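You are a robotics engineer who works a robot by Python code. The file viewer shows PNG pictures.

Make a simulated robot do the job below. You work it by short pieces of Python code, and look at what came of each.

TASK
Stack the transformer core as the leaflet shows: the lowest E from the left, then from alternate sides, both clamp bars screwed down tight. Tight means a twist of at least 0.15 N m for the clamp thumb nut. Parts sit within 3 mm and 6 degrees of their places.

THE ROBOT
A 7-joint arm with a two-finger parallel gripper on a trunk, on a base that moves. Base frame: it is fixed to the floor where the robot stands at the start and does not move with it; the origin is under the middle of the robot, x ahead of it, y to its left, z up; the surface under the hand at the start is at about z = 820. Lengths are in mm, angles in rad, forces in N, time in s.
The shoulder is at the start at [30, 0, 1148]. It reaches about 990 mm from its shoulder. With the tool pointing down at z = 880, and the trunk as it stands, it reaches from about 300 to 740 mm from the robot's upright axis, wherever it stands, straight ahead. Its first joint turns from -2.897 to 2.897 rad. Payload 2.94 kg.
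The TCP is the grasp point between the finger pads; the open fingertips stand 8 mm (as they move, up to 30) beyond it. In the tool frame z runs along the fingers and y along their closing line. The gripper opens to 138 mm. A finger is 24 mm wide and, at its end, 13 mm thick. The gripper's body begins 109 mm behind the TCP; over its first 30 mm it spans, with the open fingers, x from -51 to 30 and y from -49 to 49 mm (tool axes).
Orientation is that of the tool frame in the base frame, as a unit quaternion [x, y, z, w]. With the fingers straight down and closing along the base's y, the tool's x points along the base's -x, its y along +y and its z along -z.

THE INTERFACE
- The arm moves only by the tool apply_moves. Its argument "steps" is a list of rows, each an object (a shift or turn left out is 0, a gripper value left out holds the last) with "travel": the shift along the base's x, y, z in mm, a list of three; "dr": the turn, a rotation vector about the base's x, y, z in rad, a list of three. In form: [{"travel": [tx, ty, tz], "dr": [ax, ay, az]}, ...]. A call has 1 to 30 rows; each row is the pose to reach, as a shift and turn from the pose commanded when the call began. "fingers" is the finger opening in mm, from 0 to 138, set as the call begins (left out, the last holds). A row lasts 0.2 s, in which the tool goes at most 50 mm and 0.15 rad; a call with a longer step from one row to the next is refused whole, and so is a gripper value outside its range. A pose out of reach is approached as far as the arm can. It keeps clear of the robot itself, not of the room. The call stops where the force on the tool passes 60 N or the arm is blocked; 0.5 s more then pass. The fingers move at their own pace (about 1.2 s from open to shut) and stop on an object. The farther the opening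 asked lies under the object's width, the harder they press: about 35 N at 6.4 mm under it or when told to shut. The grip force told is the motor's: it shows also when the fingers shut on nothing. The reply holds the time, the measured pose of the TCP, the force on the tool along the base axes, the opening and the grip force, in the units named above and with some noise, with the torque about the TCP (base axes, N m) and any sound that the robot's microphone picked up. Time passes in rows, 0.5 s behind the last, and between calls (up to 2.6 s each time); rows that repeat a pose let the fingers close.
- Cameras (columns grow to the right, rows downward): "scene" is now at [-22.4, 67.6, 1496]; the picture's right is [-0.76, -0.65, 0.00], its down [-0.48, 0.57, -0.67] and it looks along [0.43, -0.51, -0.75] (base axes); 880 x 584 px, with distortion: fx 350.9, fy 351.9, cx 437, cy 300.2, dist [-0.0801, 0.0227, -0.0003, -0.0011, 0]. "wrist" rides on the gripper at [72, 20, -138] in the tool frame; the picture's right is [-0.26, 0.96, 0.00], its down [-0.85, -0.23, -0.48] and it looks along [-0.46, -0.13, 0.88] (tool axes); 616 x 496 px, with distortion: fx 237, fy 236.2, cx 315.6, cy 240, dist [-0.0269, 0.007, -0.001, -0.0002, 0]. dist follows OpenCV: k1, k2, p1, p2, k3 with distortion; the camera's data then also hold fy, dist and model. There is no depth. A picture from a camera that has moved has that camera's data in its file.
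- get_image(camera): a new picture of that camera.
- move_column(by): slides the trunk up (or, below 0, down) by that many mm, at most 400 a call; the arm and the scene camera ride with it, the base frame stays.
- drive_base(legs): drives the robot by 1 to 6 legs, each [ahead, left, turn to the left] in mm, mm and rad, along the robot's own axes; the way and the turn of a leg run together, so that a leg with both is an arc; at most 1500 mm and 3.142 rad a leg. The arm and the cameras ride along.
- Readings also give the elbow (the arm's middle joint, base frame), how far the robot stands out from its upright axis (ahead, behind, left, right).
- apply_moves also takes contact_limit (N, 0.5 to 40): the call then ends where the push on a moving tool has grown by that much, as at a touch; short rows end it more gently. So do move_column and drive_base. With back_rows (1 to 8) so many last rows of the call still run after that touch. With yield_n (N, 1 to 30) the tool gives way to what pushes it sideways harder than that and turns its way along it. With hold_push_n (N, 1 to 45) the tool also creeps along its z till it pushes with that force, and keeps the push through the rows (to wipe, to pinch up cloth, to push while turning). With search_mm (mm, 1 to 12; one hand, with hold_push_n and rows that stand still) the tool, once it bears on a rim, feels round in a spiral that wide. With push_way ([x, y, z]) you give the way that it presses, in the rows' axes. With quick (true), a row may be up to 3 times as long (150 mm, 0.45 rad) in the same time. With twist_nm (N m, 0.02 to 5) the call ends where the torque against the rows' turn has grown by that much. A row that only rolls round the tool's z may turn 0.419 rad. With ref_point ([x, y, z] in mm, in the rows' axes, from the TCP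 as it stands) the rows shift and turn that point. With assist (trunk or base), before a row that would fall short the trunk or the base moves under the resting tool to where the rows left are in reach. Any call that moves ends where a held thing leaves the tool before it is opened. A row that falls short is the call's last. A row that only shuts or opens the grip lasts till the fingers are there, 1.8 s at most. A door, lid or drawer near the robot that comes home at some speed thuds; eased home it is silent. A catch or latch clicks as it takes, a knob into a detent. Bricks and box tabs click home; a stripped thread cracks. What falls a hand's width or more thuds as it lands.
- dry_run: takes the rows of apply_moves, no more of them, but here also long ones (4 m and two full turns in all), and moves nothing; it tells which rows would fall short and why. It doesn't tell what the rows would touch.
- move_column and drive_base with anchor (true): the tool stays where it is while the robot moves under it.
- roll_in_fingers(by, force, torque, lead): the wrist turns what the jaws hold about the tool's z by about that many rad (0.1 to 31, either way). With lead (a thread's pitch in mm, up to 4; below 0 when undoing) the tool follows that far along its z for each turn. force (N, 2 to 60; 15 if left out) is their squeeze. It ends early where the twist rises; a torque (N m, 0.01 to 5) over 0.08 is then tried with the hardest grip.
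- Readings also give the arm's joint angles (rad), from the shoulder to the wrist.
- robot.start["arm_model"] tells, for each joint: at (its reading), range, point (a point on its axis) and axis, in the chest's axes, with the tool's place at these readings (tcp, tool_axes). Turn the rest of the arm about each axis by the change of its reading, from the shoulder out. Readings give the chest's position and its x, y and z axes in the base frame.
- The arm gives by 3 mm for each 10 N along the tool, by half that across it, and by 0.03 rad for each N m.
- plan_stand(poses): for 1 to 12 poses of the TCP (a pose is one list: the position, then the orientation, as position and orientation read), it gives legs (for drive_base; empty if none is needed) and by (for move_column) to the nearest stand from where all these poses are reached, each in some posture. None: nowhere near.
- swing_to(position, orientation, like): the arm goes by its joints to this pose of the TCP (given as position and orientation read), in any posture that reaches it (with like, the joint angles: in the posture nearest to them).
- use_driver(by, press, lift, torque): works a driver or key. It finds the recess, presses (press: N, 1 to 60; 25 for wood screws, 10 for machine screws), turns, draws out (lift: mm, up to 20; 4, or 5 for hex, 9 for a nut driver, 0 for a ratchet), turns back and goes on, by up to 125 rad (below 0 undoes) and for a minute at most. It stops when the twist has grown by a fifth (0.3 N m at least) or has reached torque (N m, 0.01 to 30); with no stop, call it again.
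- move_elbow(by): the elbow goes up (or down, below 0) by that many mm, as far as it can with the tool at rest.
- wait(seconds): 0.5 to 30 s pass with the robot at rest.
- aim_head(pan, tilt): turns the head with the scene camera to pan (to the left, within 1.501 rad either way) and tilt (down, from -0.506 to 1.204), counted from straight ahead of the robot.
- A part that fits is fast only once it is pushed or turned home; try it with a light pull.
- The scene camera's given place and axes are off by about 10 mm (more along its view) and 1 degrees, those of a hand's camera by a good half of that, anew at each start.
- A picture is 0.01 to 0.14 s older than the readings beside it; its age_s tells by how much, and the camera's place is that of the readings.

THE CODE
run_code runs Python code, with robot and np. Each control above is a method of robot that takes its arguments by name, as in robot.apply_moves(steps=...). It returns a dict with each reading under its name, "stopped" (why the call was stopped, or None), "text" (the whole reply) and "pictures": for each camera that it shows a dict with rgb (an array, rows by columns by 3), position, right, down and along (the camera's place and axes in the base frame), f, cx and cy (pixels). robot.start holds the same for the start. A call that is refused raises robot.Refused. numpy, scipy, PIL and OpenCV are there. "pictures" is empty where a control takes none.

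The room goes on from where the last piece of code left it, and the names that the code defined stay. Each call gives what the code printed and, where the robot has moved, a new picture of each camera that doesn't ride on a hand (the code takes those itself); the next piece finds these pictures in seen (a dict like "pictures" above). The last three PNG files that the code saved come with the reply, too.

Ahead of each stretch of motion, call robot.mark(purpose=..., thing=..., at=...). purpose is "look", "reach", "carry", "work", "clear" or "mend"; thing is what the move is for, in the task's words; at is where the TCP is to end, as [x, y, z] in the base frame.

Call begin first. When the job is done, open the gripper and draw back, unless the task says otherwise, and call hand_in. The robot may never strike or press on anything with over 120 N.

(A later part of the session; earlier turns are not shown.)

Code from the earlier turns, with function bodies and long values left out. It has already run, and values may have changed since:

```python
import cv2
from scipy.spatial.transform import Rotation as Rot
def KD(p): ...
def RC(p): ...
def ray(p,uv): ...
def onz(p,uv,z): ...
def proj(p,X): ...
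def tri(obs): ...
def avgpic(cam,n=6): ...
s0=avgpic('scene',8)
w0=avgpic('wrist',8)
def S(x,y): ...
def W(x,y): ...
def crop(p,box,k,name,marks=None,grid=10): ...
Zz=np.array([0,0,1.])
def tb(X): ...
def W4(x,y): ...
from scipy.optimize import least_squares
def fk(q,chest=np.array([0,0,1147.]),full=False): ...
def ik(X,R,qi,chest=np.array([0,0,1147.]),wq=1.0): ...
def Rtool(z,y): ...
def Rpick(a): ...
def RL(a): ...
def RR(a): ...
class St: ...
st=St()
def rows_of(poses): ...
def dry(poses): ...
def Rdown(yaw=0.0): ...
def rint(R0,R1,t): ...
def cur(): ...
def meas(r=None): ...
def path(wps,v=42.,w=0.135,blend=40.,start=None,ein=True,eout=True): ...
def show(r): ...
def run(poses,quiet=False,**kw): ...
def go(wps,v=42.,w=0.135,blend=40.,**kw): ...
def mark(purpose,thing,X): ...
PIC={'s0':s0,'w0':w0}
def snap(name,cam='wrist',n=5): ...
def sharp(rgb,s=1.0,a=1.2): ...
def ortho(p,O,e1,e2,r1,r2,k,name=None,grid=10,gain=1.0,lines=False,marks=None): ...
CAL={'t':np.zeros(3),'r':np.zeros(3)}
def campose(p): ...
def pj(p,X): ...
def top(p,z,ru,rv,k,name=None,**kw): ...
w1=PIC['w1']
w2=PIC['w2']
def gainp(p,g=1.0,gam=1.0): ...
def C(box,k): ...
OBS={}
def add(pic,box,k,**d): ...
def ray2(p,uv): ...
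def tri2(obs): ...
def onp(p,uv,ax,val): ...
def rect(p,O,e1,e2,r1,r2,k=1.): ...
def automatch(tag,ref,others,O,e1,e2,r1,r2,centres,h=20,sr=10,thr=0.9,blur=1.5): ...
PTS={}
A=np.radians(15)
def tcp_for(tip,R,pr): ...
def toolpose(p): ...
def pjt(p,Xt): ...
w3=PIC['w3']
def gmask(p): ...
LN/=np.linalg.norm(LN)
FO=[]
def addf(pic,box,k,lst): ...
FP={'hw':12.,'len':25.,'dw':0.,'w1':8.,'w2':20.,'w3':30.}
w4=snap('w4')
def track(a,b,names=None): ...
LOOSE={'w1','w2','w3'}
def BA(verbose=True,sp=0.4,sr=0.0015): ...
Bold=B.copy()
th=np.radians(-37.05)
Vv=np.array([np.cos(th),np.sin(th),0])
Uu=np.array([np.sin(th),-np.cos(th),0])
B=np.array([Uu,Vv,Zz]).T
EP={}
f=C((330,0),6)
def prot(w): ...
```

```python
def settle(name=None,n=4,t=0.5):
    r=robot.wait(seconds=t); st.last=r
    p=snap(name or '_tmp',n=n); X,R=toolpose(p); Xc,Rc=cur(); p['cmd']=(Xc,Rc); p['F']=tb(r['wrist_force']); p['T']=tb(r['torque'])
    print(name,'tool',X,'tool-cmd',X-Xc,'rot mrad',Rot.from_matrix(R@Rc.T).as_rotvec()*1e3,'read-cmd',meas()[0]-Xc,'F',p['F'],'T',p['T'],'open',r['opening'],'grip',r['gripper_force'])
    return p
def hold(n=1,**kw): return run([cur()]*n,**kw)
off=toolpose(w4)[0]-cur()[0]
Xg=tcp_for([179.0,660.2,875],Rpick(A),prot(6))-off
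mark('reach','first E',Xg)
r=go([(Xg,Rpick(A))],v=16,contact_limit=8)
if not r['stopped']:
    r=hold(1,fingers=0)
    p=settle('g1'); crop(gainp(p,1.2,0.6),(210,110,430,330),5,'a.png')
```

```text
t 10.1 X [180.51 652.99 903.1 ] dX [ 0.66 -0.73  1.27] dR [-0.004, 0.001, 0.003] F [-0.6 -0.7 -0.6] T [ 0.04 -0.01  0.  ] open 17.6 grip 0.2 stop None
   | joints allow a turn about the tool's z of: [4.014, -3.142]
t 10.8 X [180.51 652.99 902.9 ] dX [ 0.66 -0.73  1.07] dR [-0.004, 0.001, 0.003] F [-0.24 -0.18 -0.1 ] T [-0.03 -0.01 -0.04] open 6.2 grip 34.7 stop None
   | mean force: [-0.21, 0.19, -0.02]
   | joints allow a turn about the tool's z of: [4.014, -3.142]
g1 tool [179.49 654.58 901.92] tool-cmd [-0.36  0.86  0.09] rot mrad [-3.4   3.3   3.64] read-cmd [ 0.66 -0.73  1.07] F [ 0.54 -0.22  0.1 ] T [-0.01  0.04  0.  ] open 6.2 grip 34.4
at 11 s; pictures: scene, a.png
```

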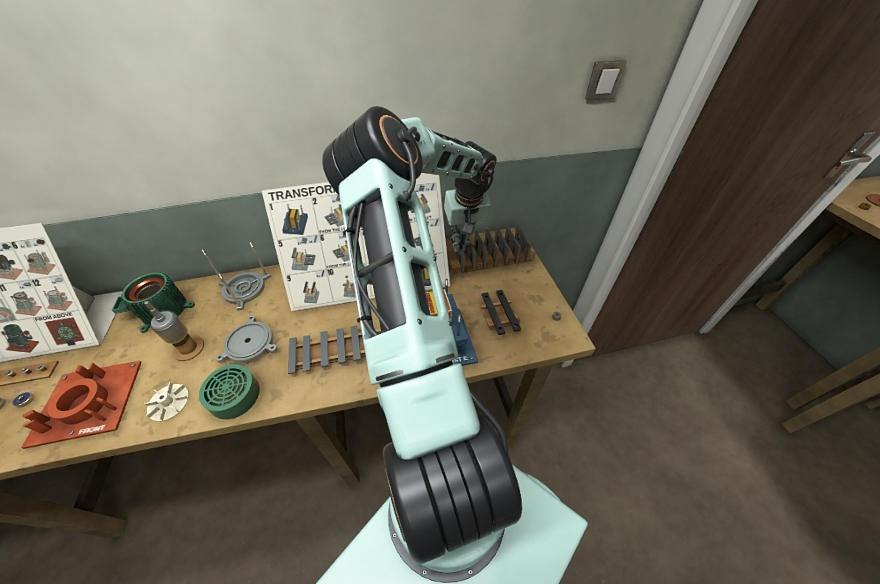

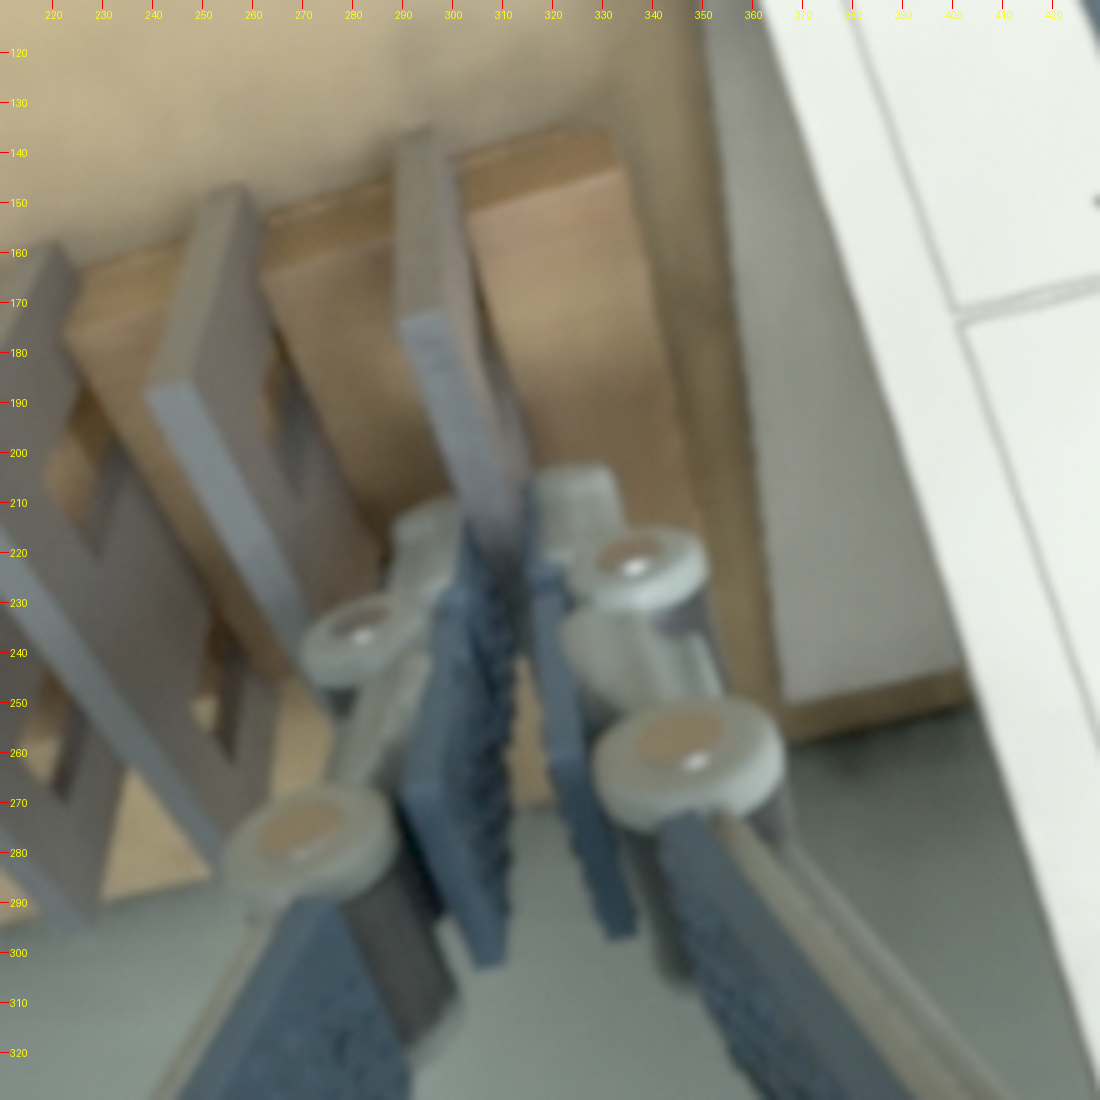

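```python
FU,FV,FZ=59.9,411.0,901.0
OB={'table':((-900,420),(295,775),(700,820)),'wall':((-900,900),(772,900),(0,2000)),'plate':((-15,135),(331,491),(820,826)),'ped':((FU-35,FU+35),(FV-66,FV+66),(820,886)),'shelf':((FU-50,FU+50),(FV-66,FV+66),(880,901)),
'coil':((FU-22,FU+22),(FV-32,FV+32),(886,961)),'Irest':((-285,-35),(390,500),(820,839)),'Crest':((190,275),(382,518),(820,838)),'rack':((150,400),(612,709),(820,888)),'cover':((-455,-340),(310,430),(820,860)),'shield':((-450,-310),(430,570),(820,840)),'rotor':((-590,-510),(480,570),(820,960))}
for su in (-1,1):
    for sv in (-1,1): OB['stud%+d%+d'%(su,sv)]=((FU+32*su-2.5,FU+32*su+2.5),(FV+51.7*sv-2.5,FV+51.7*sv+2.5),(901,966))
def boxpts(xr,yr,zr,s=8.):
    g=[np.linspace(a,b,max(2,int((b-a)/s)+1)) for a,b in (xr,yr,zr)]
    P=np.stack(np.meshgrid(*g),-1).reshape(-1,3)
    on=np.zeros(len(P),bool)
    for i,(a,b) in enumerate((xr,yr,zr)): on|=np.isclose(P[:,i],a)|np.isclose(P[:,i],b)
    return P[on]
def handpts(w):
    p=prot(w);L=[]
    for s in (-1,1):
        yr=lambda a,b:tuple(sorted((s*a,s*b)))
        L+=[boxpts((-12,12),yr(w/2,w/2+13),(p-28,p),6),boxpts((-16,16),yr(w/2,w/2+22),(p-85,p-28)),boxpts((-16,16),yr(min(w/2,20),max(w/2+22,45)),(-109,p-85))]
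    L+=[boxpts((-51,32),(-50,50),(-195,-109),12),boxpts((52,95),(-2,42),(-170,-125),12),boxpts((-42,42),(-42,42),(-315,-195),14)]
    return np.vstack(L)
def clear(poses,w,held=None,skip=(),thr=15):
    P=handpts(w);tag=np.zeros(len(P),int)
    if held is not None: P=np.vstack([P,held]);tag=np.r_[tag,np.ones(len(held),int)]
    best={};prev=cur()
    dense=[]
    for X,R in poses:
        dense+=[((prev[0]+X)/2,rint(prev[1],R,.5)),(np.array(X,float),R)];prev=(np.array(X,float),R)
    for k,(X,R) in enumerate(dense):
        Q=X+P@R.T
        ds={n:np.linalg.norm(np.maximum(0,np.maximum(np.array(b)[:,0]-Q,Q-np.array(b)[:,1])),axis=1) for n,b in OB.items() if n not in skip}
        l=Q-[0,573,823];s=l@LN;d=-(l@np.array([0,-LN[2],LN[1]]))
        ds['leaflet']=np.linalg.norm(np.c_[np.maximum(0,np.maximum(Q[:,0]-135,-285-Q[:,0])),np.maximum(0,s-300),np.maximum(0,-d)],axis=1)
        for n,d in ds.items():
            i=d.argmin()
            if d[i]<best.get(n,(1e9,))[0]: best[n]=(round(float(d[i]),1),k//2,'held' if tag[i] else 'hand')
    print('clear:',{n:b for n,b in best.items() if b[0]<thr},len(poses),'rows')
# E frame: x along legs, y along spine (+v), z = x cross y ; origin mid of the spine's outer edge
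RE_rack=np.array([[0,0,-1.],[0,1,0],[1,0,0]]).T
def est(p):
    Xa,Ra=toolpose(p);Xb,Rb=p['tcp'];Xc,Rc=p['cmd'];return (Xa+Xb+Xc)/3,rint(Ra,Rb,.5)
Xt,Rt=est(PIC['g1'])
EH=(Rt.T@(np.array([179.0,660.2,888])-Xt),Rt.T@RE_rack)
print(EH)
def Epts(EH): return EH[0]+boxpts((0,64),(-48,48),(-3,3),8)@EH[1].T
def tool_for(Xo,Ro,H): R=Ro@H[1].T; return np.array(Xo,float)-R@H[0],R
RE_L=np.eye(3); RE_R=np.diag([-1.,1,-1])
Xi,Ri=tool_for([-48,FV,916],RE_L,EH); print(Xi,Ri-RL(A))
X0=cur()[0]
pl=path([(X0+[0,0,45],Rpick(A),15),([178,545,1030],Rpick(A),60),([55,430,1075],Rot.from_rotvec([0,-0.85,0]).as_matrix()@Rpick(A),70),(Xi+[-5,0,65],Ri,40),(Xi,Ri)],v=40)
clear(pl[3:],6,Epts(EH),thr=40); print([np.round(p[0]) for p in pl[:5]])
r=dry(pl[:30])
```

```text
(array([-2.6 ,  0.9 , 15.39]), array([[ 0.26, -0.97,  0.  ],
       [-0.  , -0.  , -1.  ],
       [ 0.97,  0.26, -0.  ]]))
[-62.22 404.56 916.95] [[-0. -0.  0.]
 [-0. -0. -0.]
 [ 0.  0. -0.]]
clear: {'ped': (28.4, 16, 'held'), 'shelf': (12.0, 16, 'held'), 'coil': (21.4, 13, 'held'), 'Irest': (28.2, 16, 'hand'), 'rack': (0.0, 0, 'held'), 'cover': (15.7, 16, 'hand'), 'stud-1-1': (9.5, 16, 'held'), 'stud-1+1': (9.3, 14, 'held'), 'stud+1+1': (38.2, 10, 'held'), 'leaflet': (22.0, 0, 'hand')} 17 rows
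[array([180., 654., 917.]), array([180., 650., 947.]), array([179., 622., 971.]), array([179., 591., 994.]), array([ 174.,  561., 1017.])]
every row is in reach
at 11 s; pictures: scene
```

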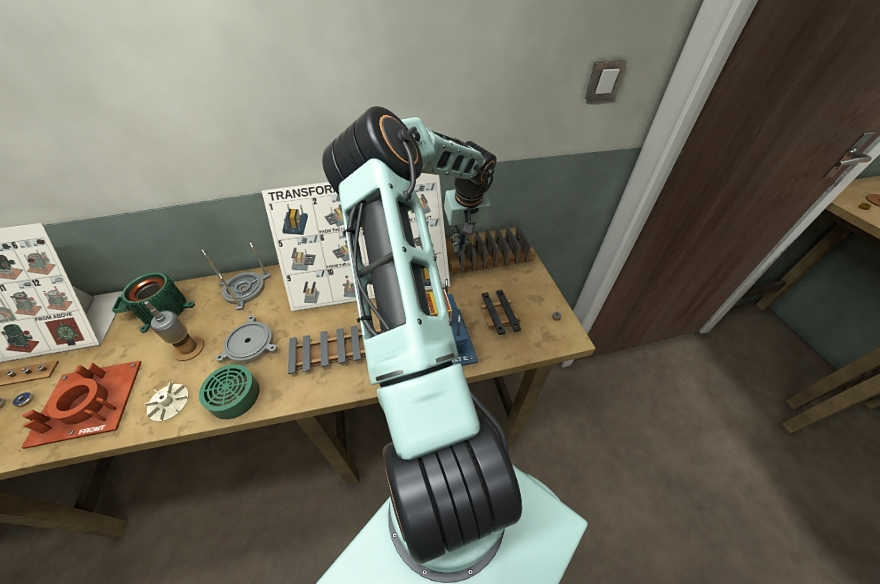

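```python
X0=cur()[0]
pl=[(X0+[0,0,dz],Rpick(A)) for dz in (5,16,34)]
pl+=path([(X0+[0,0,66],Rpick(A),22),([178,545,1035],Rpick(A),60),([50,430,1075],Rot.from_rotvec([0,-0.85,0]).as_matrix()@Rpick(A),70),(Xi+[-8,0,85],Ri,40),(Xi+[-3,0,35],Ri)],v=38,w=0.12,start=pl[-1])
clear(pl,6,Epts(EH),thr=40)
mark('carry','first E',Xi+[-3,0,35])
r=run(pl)
print(r['joint angles'],r['elbow'])
p=settle('l1'); crop(gainp(p,1.1,0.7),(0,0,616,496),2,'a.png',grid=20); crop(gainp(p,1.1,0.7),(200,80,440,320),5,'b.png')
```

```text
clear: {'table': (5.9, 0, 'held'), 'coil': (24.9, 22, 'held'), 'rack': (0.0, 0, 'hand'), 'stud-1-1': (12.5, 22, 'held'), 'stud-1+1': (12.5, 22, 'held'), 'leaflet': (2.1, 0, 'hand')} 23 rows
t 16.4 X [-65.03 404.48 951.5 ] dX [ 0.18 -0.09 -0.45] dR [-0.002, 0.003, -0.001] F [ 1.12 -0.66 -2.9 ] T [ 0.02  0.08 -0.04] open 6.2 grip 34.4 stop None
   | joints allow a turn about the tool's z of: [0.873, -4.363]
[-1.086, 1.803, -1.222, 1.855, 0.213, 1.122, 0.278] [219.4, 294.7, 1052.8]
l1 tool [-65.38 404.   952.6 ] tool-cmd [-0.16 -0.57  0.65] rot mrad [-3.82  2.54 -1.67] read-cmd [ 0.02 -0.21 -0.25] F [ 0.46  0.22 -1.6 ] T [ 0.    0.06 -0.01] open 6.2 grip 34.7
at 17 s; pictures: scene, a.png, b.png
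```

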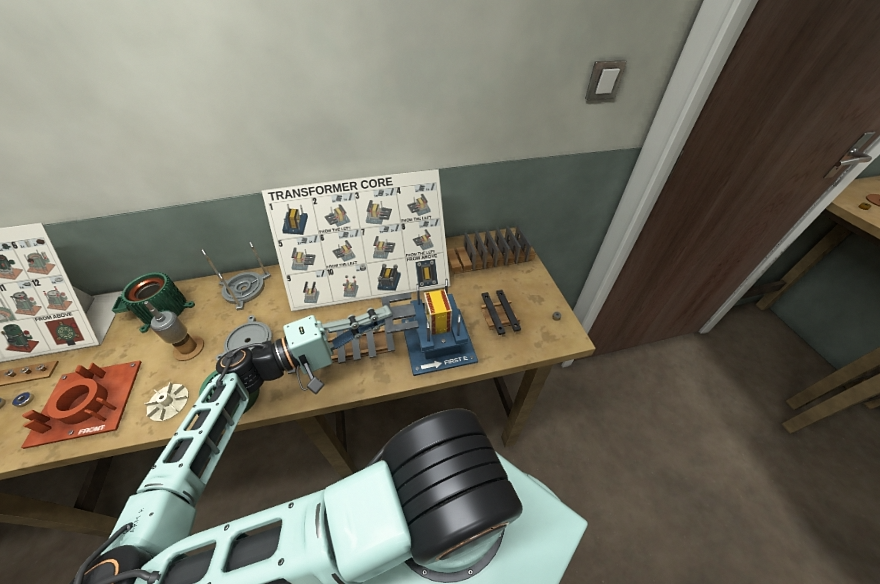

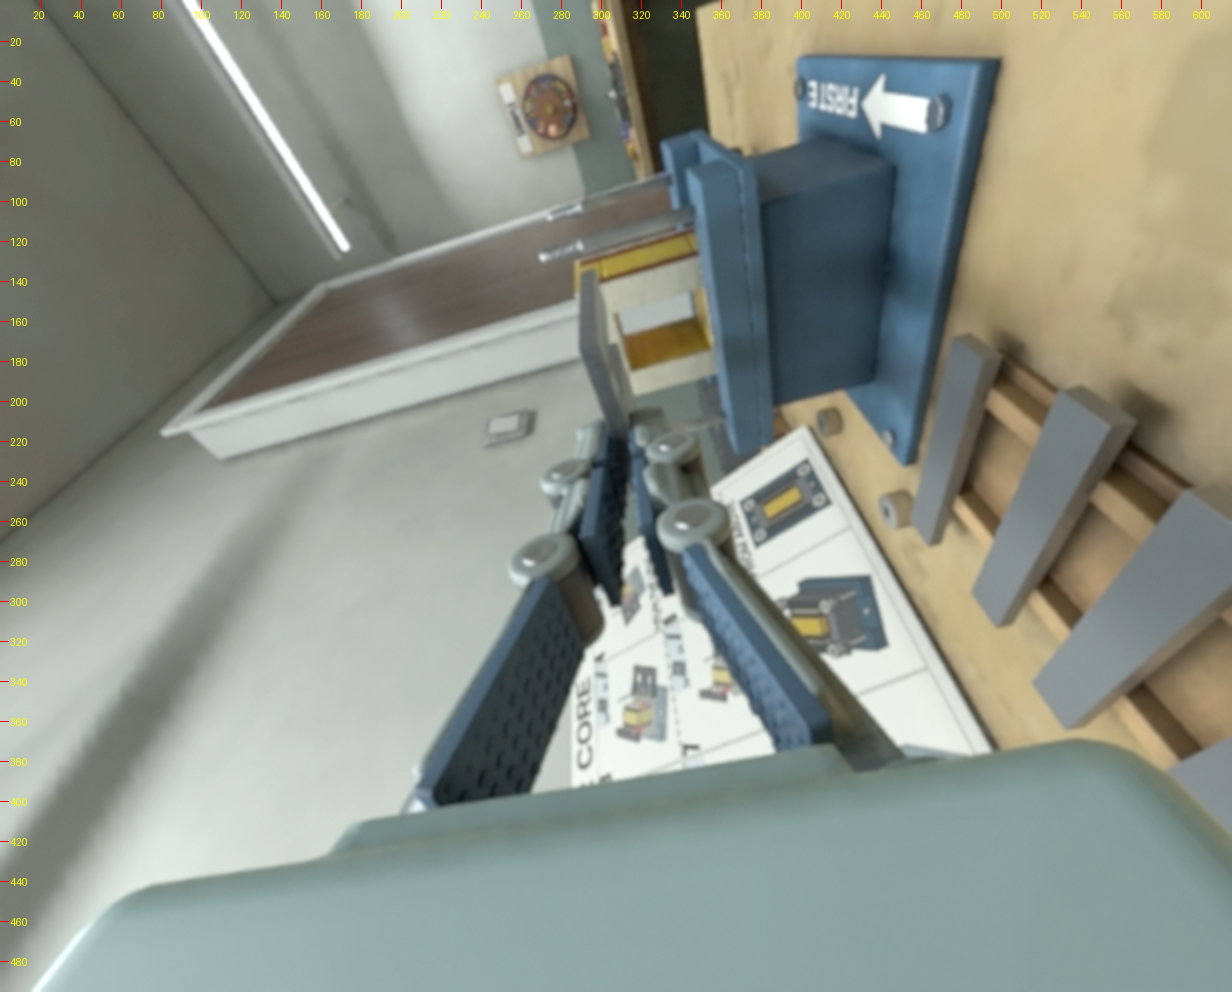

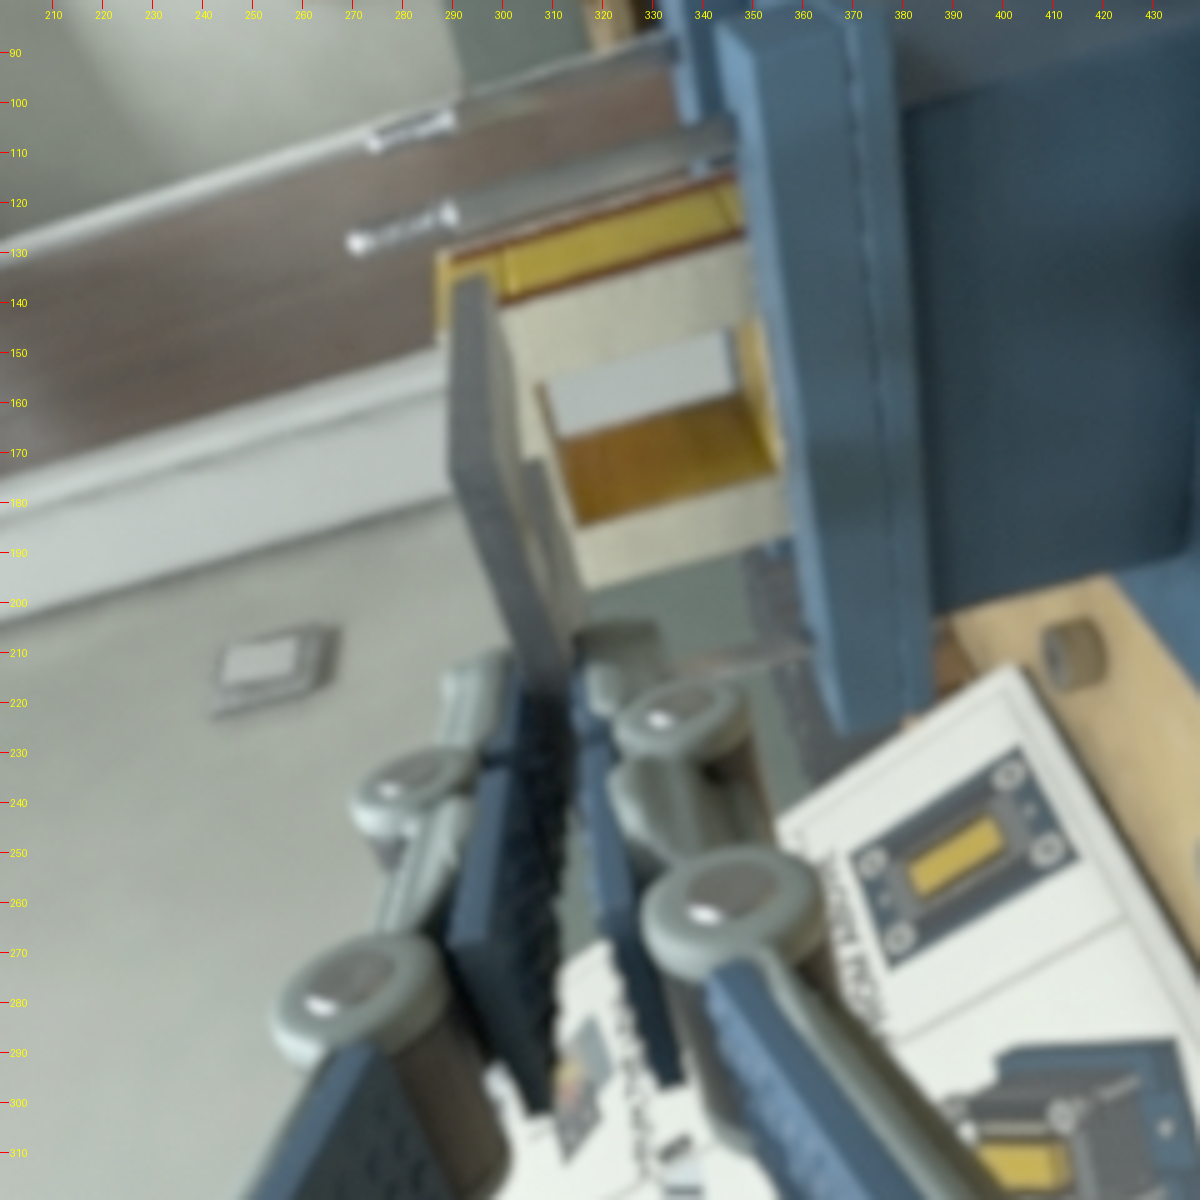

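```python
from PIL import ImageDraw
def boxedges(xr,yr,zr):
    E=[]
    for y in yr:
        for z in zr: E.append(([xr[0],y,z],[xr[1],y,z]))
    for x in xr:
        for z in zr: E.append(([x,yr[0],z],[x,yr[1],z]))
    for x in xr:
        for y in yr: E.append(([x,y,zr[0]],[x,y,zr[1]]))
    return np.array(E,float)
Eout=np.array([(0,-48),(64,-48),(64,-32),(16,-32),(16,-16),(64,-16),(64,16),(16,16),(16,32),(64,32),(64,48),(0,48)],float)
def Eedges():
    E=[]
    for i in range(12):
        a,b=Eout[i],Eout[(i+1)%12]
        E+=[([*a,-3],[*b,-3]),([*a,3],[*b,3]),([*a,-3],[*a,3])]
    return np.array(E,float)
def fixedges():
    E=[boxedges((-22,22),(-31.3,31.3),(-12,59.5)),boxedges((-22,22),(-16.7,16.7),(-0.3,44)),boxedges((-50,-24),(-66,66),(-12,0)),boxedges((24,50),(-66,66),(-12,0)),boxedges((-75,75),(-80,80),(-81,-76))]
    E.append(np.array([([32*a,51.7*b,0],[32*a,51.7*b,65]) for a in (-1,1) for b in (-1,1)],float))
    return np.vstack(E)+[FU,FV,FZ]
def overlay(p,box,k,name,sets,g=1.1,gam=0.7):
    im=crop(gainp(p,g,gam),box,k,name);d=ImageDraw.Draw(im)
    for E,col in sets:
        for a,b in E:
            uv=pj(p,np.linspace(a,b,8));d.line([((x+.5-box[0])*k,(y+.5-box[1])*k) for x,y in uv],fill=col)
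    im.save(name);return im
def inhand(p,H):
    X,R=toolpose(p);return X+R@H[0],R@H[1]
l1=PIC['l1'];Xe,Re=inhand(l1,EH);print(Xe)
overlay(l1,(260,60,400,230),8,'a.png',[(fixedges(),(255,0,0)),(Xe+Eedges()@Re.T,(0,255,0))])
g1=PIC['g1'];Xe,Re=inhand(g1,EH)
overlay(g1,(270,120,340,230),10,'b.png',[(Xe+Eedges()@Re.T,(0,255,0))])
crop(gainp(l1,1.1,0.7),(275,110,375,215),12,'c.png')
print(onp(w0,(603.5,317),2,832))
```

```text
[-51.16 410.4  951.59]
[-979.73  433.56  832.  ]
at 17 s; pictures: a.png, b.png, c.png
```

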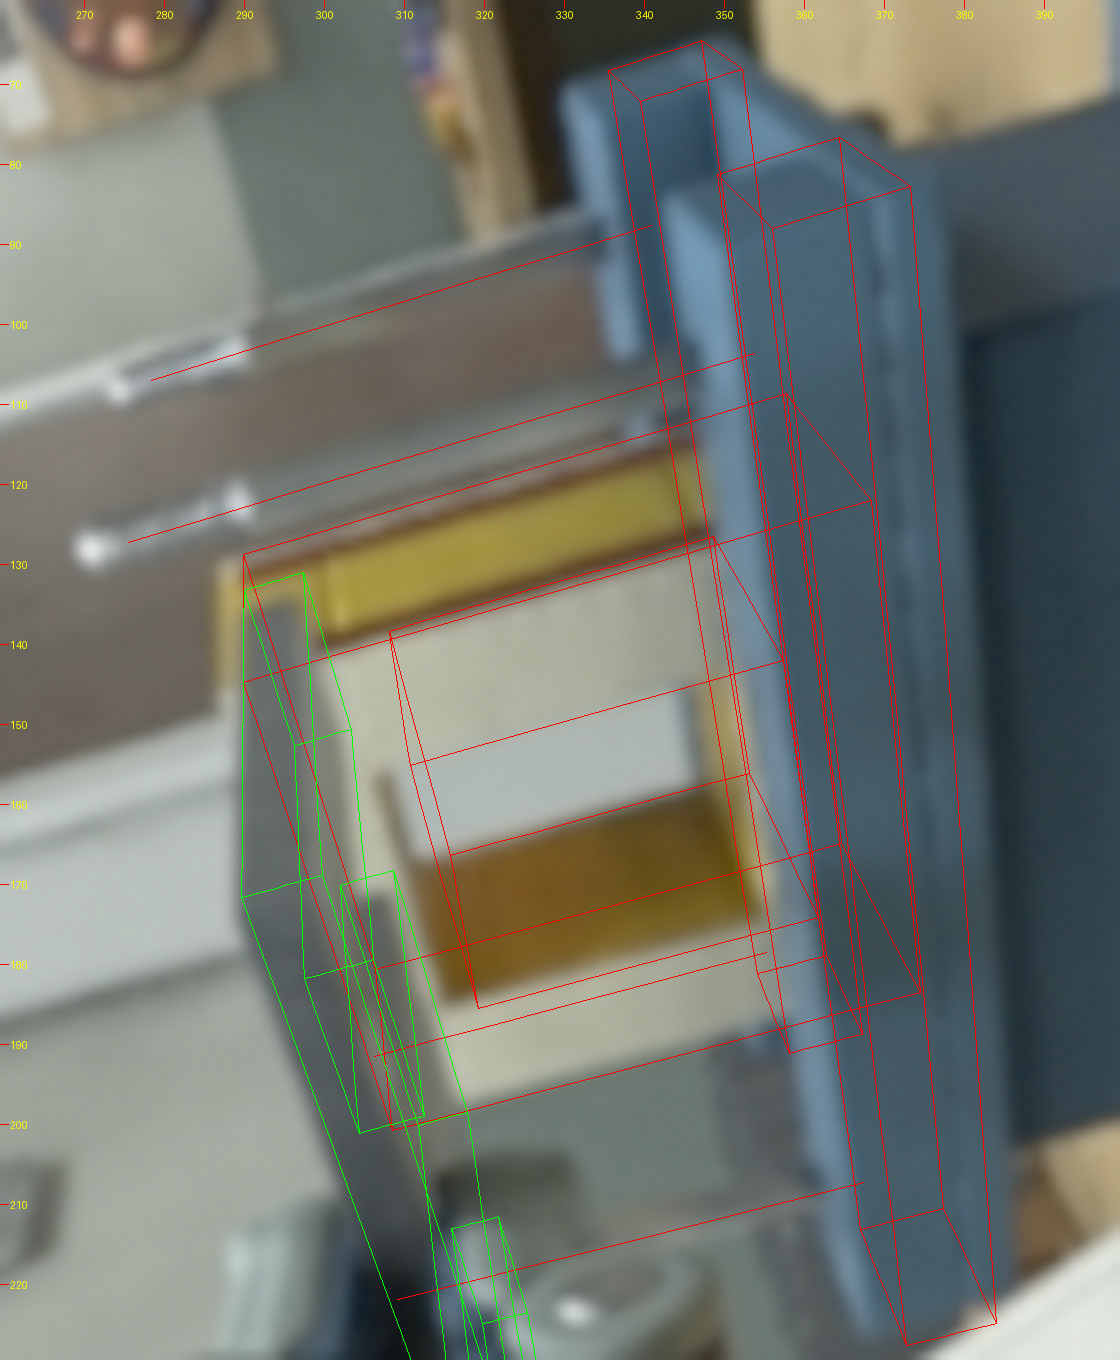

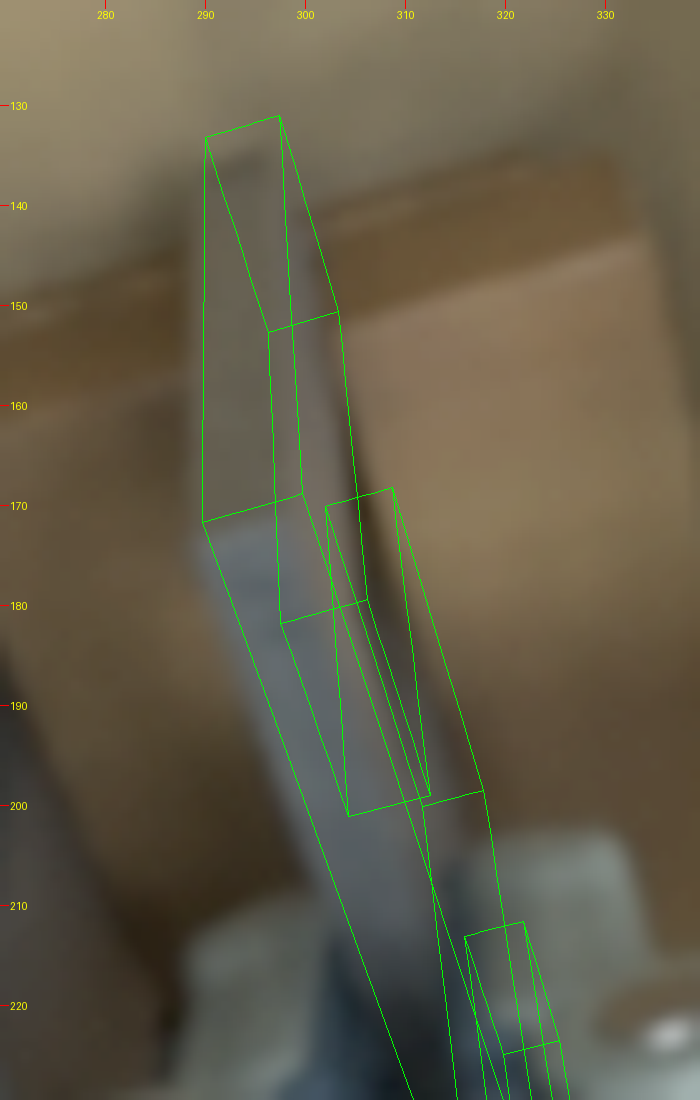

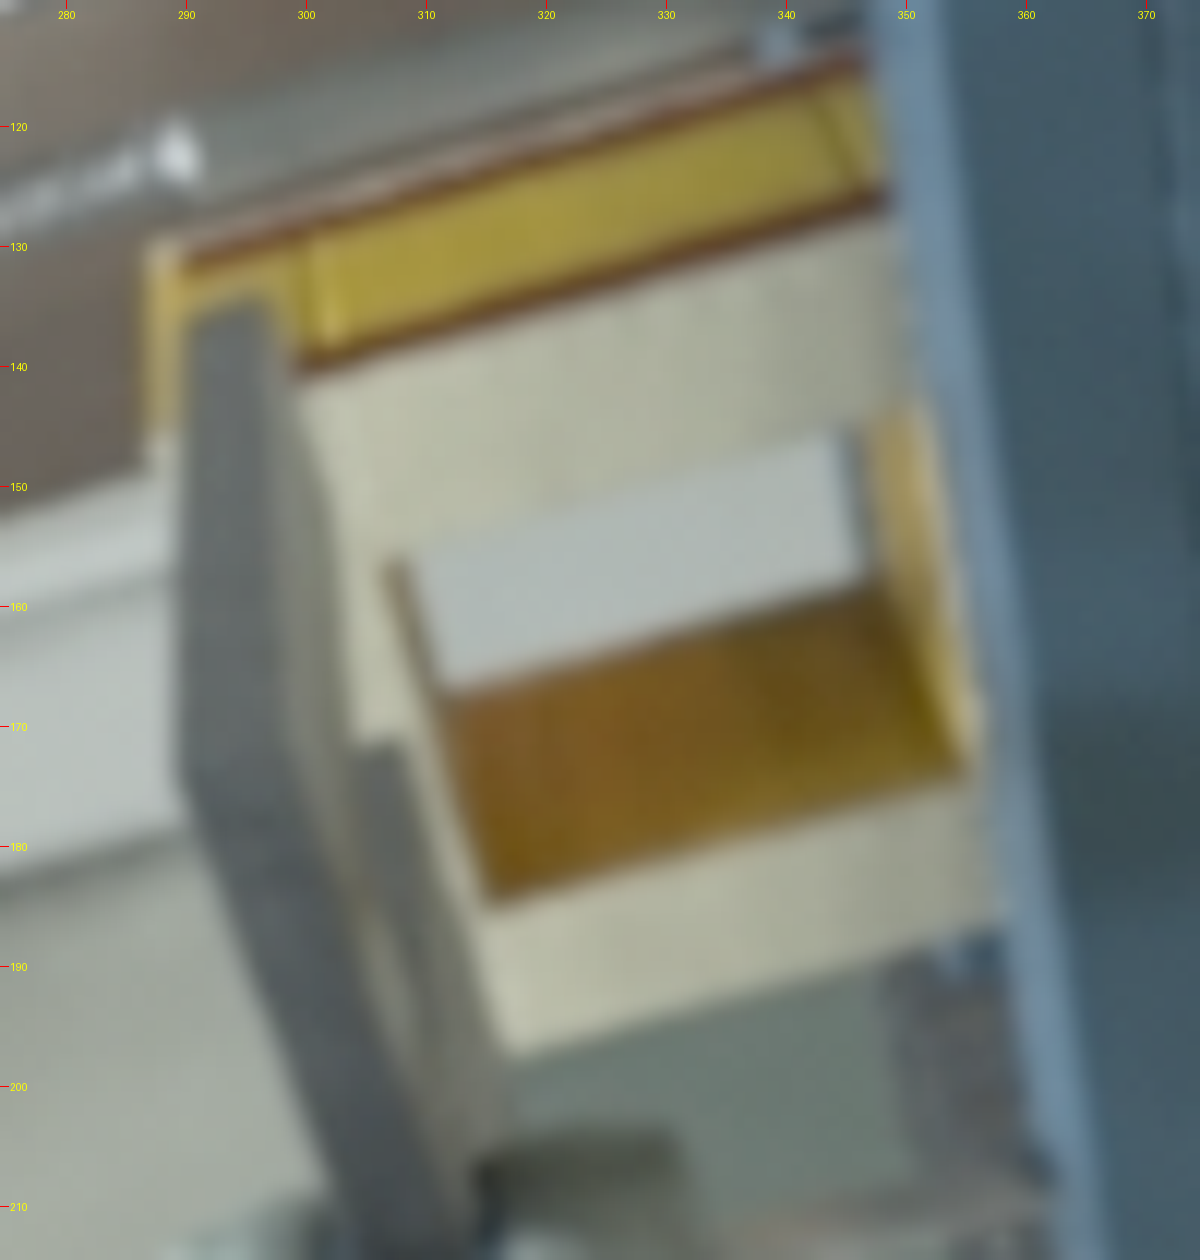

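```python
crop(gainp(l1,1.1,0.7),(320,15,510,135),7,'a.png')
crop(gainp(l1,1.1,0.7),(340,160,530,330),7,'b.png')
m=np.zeros((496,616),np.uint8);cv2.fillPoly(m,[np.array([(358,240),(402,210),(500,375),(455,365),(385,265),(362,262)])],1);cv2.fillPoly(m,[np.array([(290,330),(310,305),(345,315),(380,370),(290,385)])],1);l1['mask']=m
print(automatch('L4','w4',['l1','g1','w1','s0'],[0,573,823],[1,0,0],LN,(-290,170),(0,310),[(a,b) for a in range(-40,125,20) for b in range(24,250,20)],h=15,thr=0.88,blur=2))
```

```text
{'l1': 0, 'g1': 14, 'w1': 30, 's0': 29}
at 17 s; pictures: a.png, b.png
```

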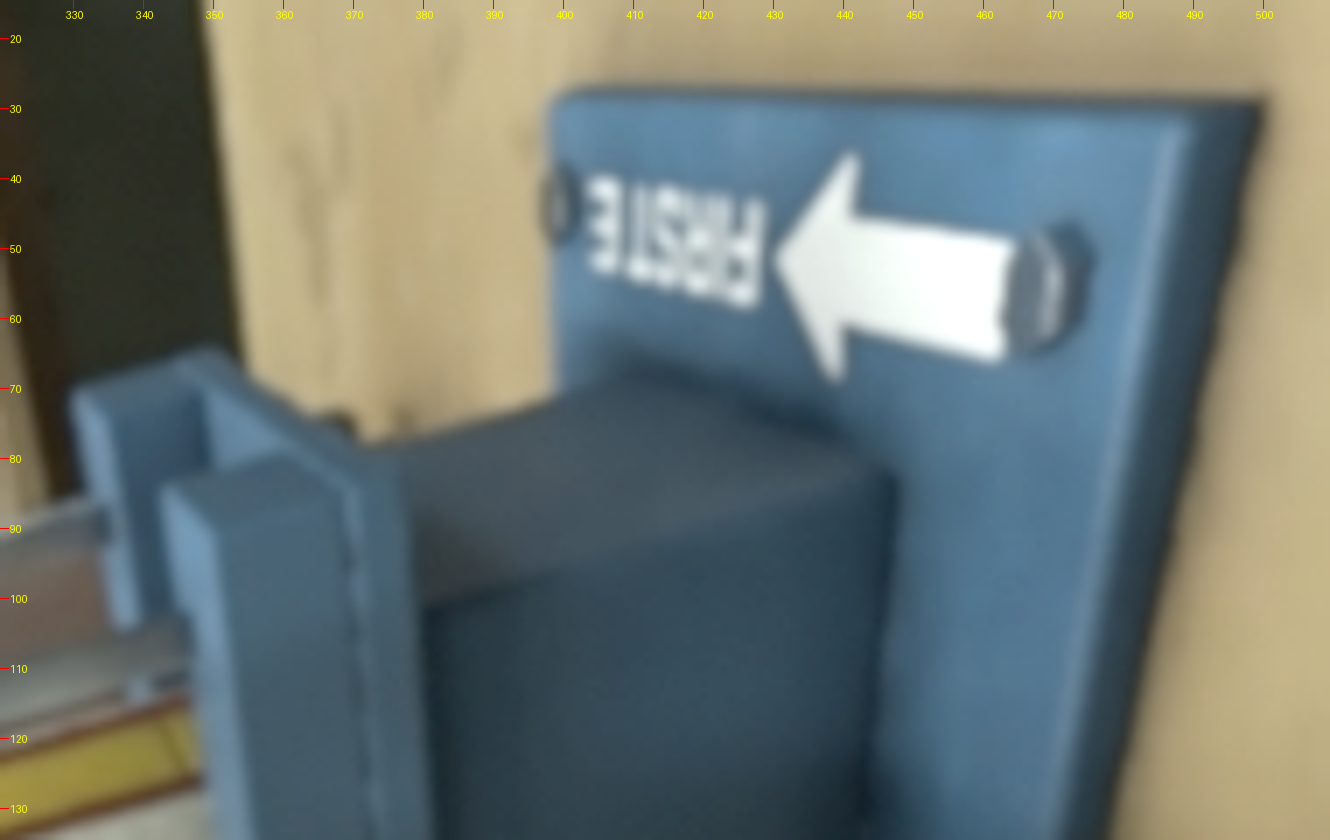

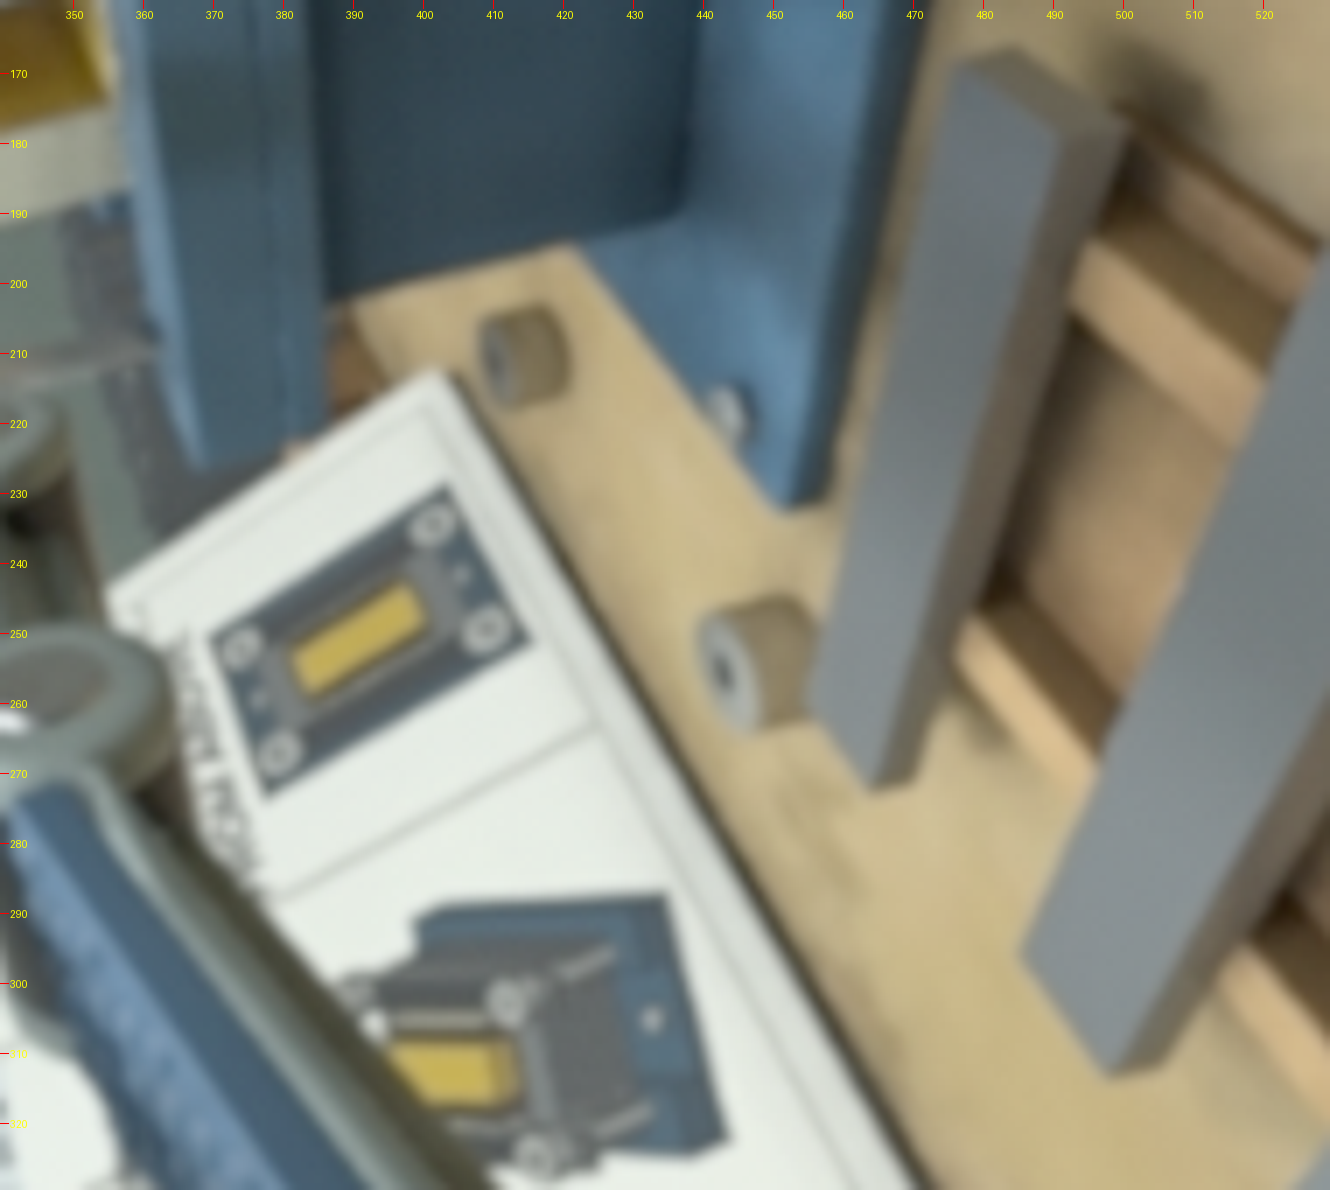

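```python
add('l1',(320,15),7,plFL=(1195,108),plFR=(553,95),scFL=(1030,288),pedFL=(215,515),pedFLi=(160,487),pedFRi=(104,410),pedFR=(72,392),arT=(772,258),arA=(858,148),arB=(838,388))
add('l1',(340,160),7,pedBL=(200,470),lfBR=(438,366),nutB=(722,672),nutC=(497,360),plBL=(785,514),dBR=(432,523),dBL=(487,630),dTR=(241,647),dTL=(279,752),I1fl=(1058,143),I1fr=(952,68),I1bl=(872,795),I1br=(805,705),I2bl=(1110,1080),I2br=(1018,955))
add('l1',(275,110),12,cFR=(143,243),winBRt=(490,912),winBRb=(972,778))
add('w1',(210,10),6,arT=(514,292),arA=(588,196),arB=(618,333),dBR=(639,1289),dBL=(748,1267))
add('w3',(0,0),2,dBR=(801,100.5),dBL=(893,74.5),dTR=(849,212.5),dTL=(951,187))
add('w2',(200,170),6,dBL=(1265,108))
add('s0',(390,270),10,arT=(520,932),arA=(443,907),arB=(458,985),dBR=(440,120),dBL=(320,137))
del OBS['cFR']['w0'];del OBS['cFR']['s0']
for n in ['winBRt','winBRb']: del OBS[n]
crop(gainp(w1,1.1,0.7),(375,5,616,175),6,'a.png')
crop(gainp(s0,1.1,0.7),(280,310,405,385),11,'b.png')
BA(['s','c','ped','pl','nut','E'],sp=0.8)
```

```text
cal t [0.32 0.64 4.38] +- [0.44 0.46 0.86] r mrad [-3.65  6.17  6.  ] +- [1.83 2.31 1.82] scene [ -7.12 -11.46 -10.76] [-11.87   5.55  10.16]
{'hw': 11.6, 'len': 34.38, 'dw': 0.32, 'w1': 7.67, 'w2': 23.24, 'w4': 28.6} [0.16 0.54 0.3  0.66 0.88 1.22] finger rms 0.51 1.22
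g1 14 rms 0.06 [ 0.27 -1.22  0.24 -0.06 -0.22  0.15] []
l1 20 rms 1.04 [-0.15 -0.38 -0.43 -0.36  0.26  0.11] [('arA', [-1.0, 6.3])]
s0 124 rms 0.69 [ 0.22  0.26  0.22 -0.06 -0.01  0.01] [('arA', [1.0, 5.8]), ('arB', [-1.4, -8.7])]
w0 54 rms 0.22 [-0.08  0.84 -0.32 -0.03 -0.19 -0.29] []
w1 110 rms 0.33 [-0.38 -0.09  0.02 -0.29  0.01  0.35] [('arA', [2.3, 3.6])]
w2 36 rms 0.17 [-0.23 -0.39 -1.1   0.08  0.01 -0.07] []
w3 7 rms 0.06 [-0.32  0.24  0.97 -0.33  1.14 -0.51] []
w4 59 rms 0.06 [ 0.54  0.18  0.28  0.22 -0.16 -0.06] []
nutR [366.05 408.83 834.53] [1.49 1.05 2.09]
nutB [-14.07 518.97 833.03] [0.75 0.97 0.9 ]
nutC [ 82.72 530.25 831.92] [0.72 0.92 0.94]
scF [ 60.84 358.59 891.67] [0.72 1.03 2.34]
scFL [ -1.53 342.01 831.73] [0.79 0.81 0.82]
scFR [125.04 343.38 825.38] [0.9  0.97 2.3 ]
scBR [124.91 477.21 832.58] [ 2.93  8.49 18.78]
cFL [ 38.3  379.82 962.14] [0.76 1.26 2.09]
cFR [ 82.86 378.92 963.58] [0.71 0.81 0.82]
cBR [ 83.01 442.05 960.96] [0.65 0.91 1.08]
cBL [ 38.13 442.6  960.17] [0.69 1.54 1.89]
sFLt [ 29.33 357.47 971.56] [1.07 2.06 4.94]
sFRt [ 92.33 358.73 969.44] [0.73 1.1  2.24]
plFR [135.14 330.84 827.77] [0.82 0.85 0.92]
plFL [-13.   330.53 827.1 ] [0.82 0.82 0.84]
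pedBR [110.7  476.02 903.82] [0.62 1.12 1.38]
sBRt [ 92.56 462.91 966.89] [0.63 0.99 1.11]
sBLt [ 28.09 467.85 961.24] [0.91 5.19 5.26]
plBL [-13.18 487.86 827.35] [0.75 0.95 0.89]
pedBL [ 11.1 474.8 904.6] [0.68 0.86 0.78]
pedFL [ 12.2  344.09 903.9 ] [0.76 0.81 0.76]
pedFR [110.1  344.66 906.09] [0.76 0.81 0.85]
pedFRi [ 84.35 344.11 904.95] [0.75 0.83 0.82]
pedFLi [ 36.86 344.87 905.48] [0.74 0.79 0.77]
E1f [179.26 612.07 889.19] [0.61 0.95 1.3 ]
E2f [211.22 612.34 889.  ] [0.69 0.98 1.38]
E3f [242.7  611.82 889.82] [0.83 0.99 1.39]
E4f [274.99 612.35 889.79] [0.91 0.99 1.35]
E1b [179.99 708.07 888.49] [0.72 2.49 2.36]
E2b [212.25 709.29 887.98] [1.26 5.42 3.66]
E3b [244.99 711.31 884.74] [1.37 2.73 2.59]
E5f [307.41 612.72 889.05] [1.55 1.11 1.88]
E6f [338.87 612.71 889.2 ] [1.64 1.09 1.76]
E7f [369.4  612.29 890.52] [1.72 1.09 1.67]
at 17 s; pictures: a.png, b.png
```

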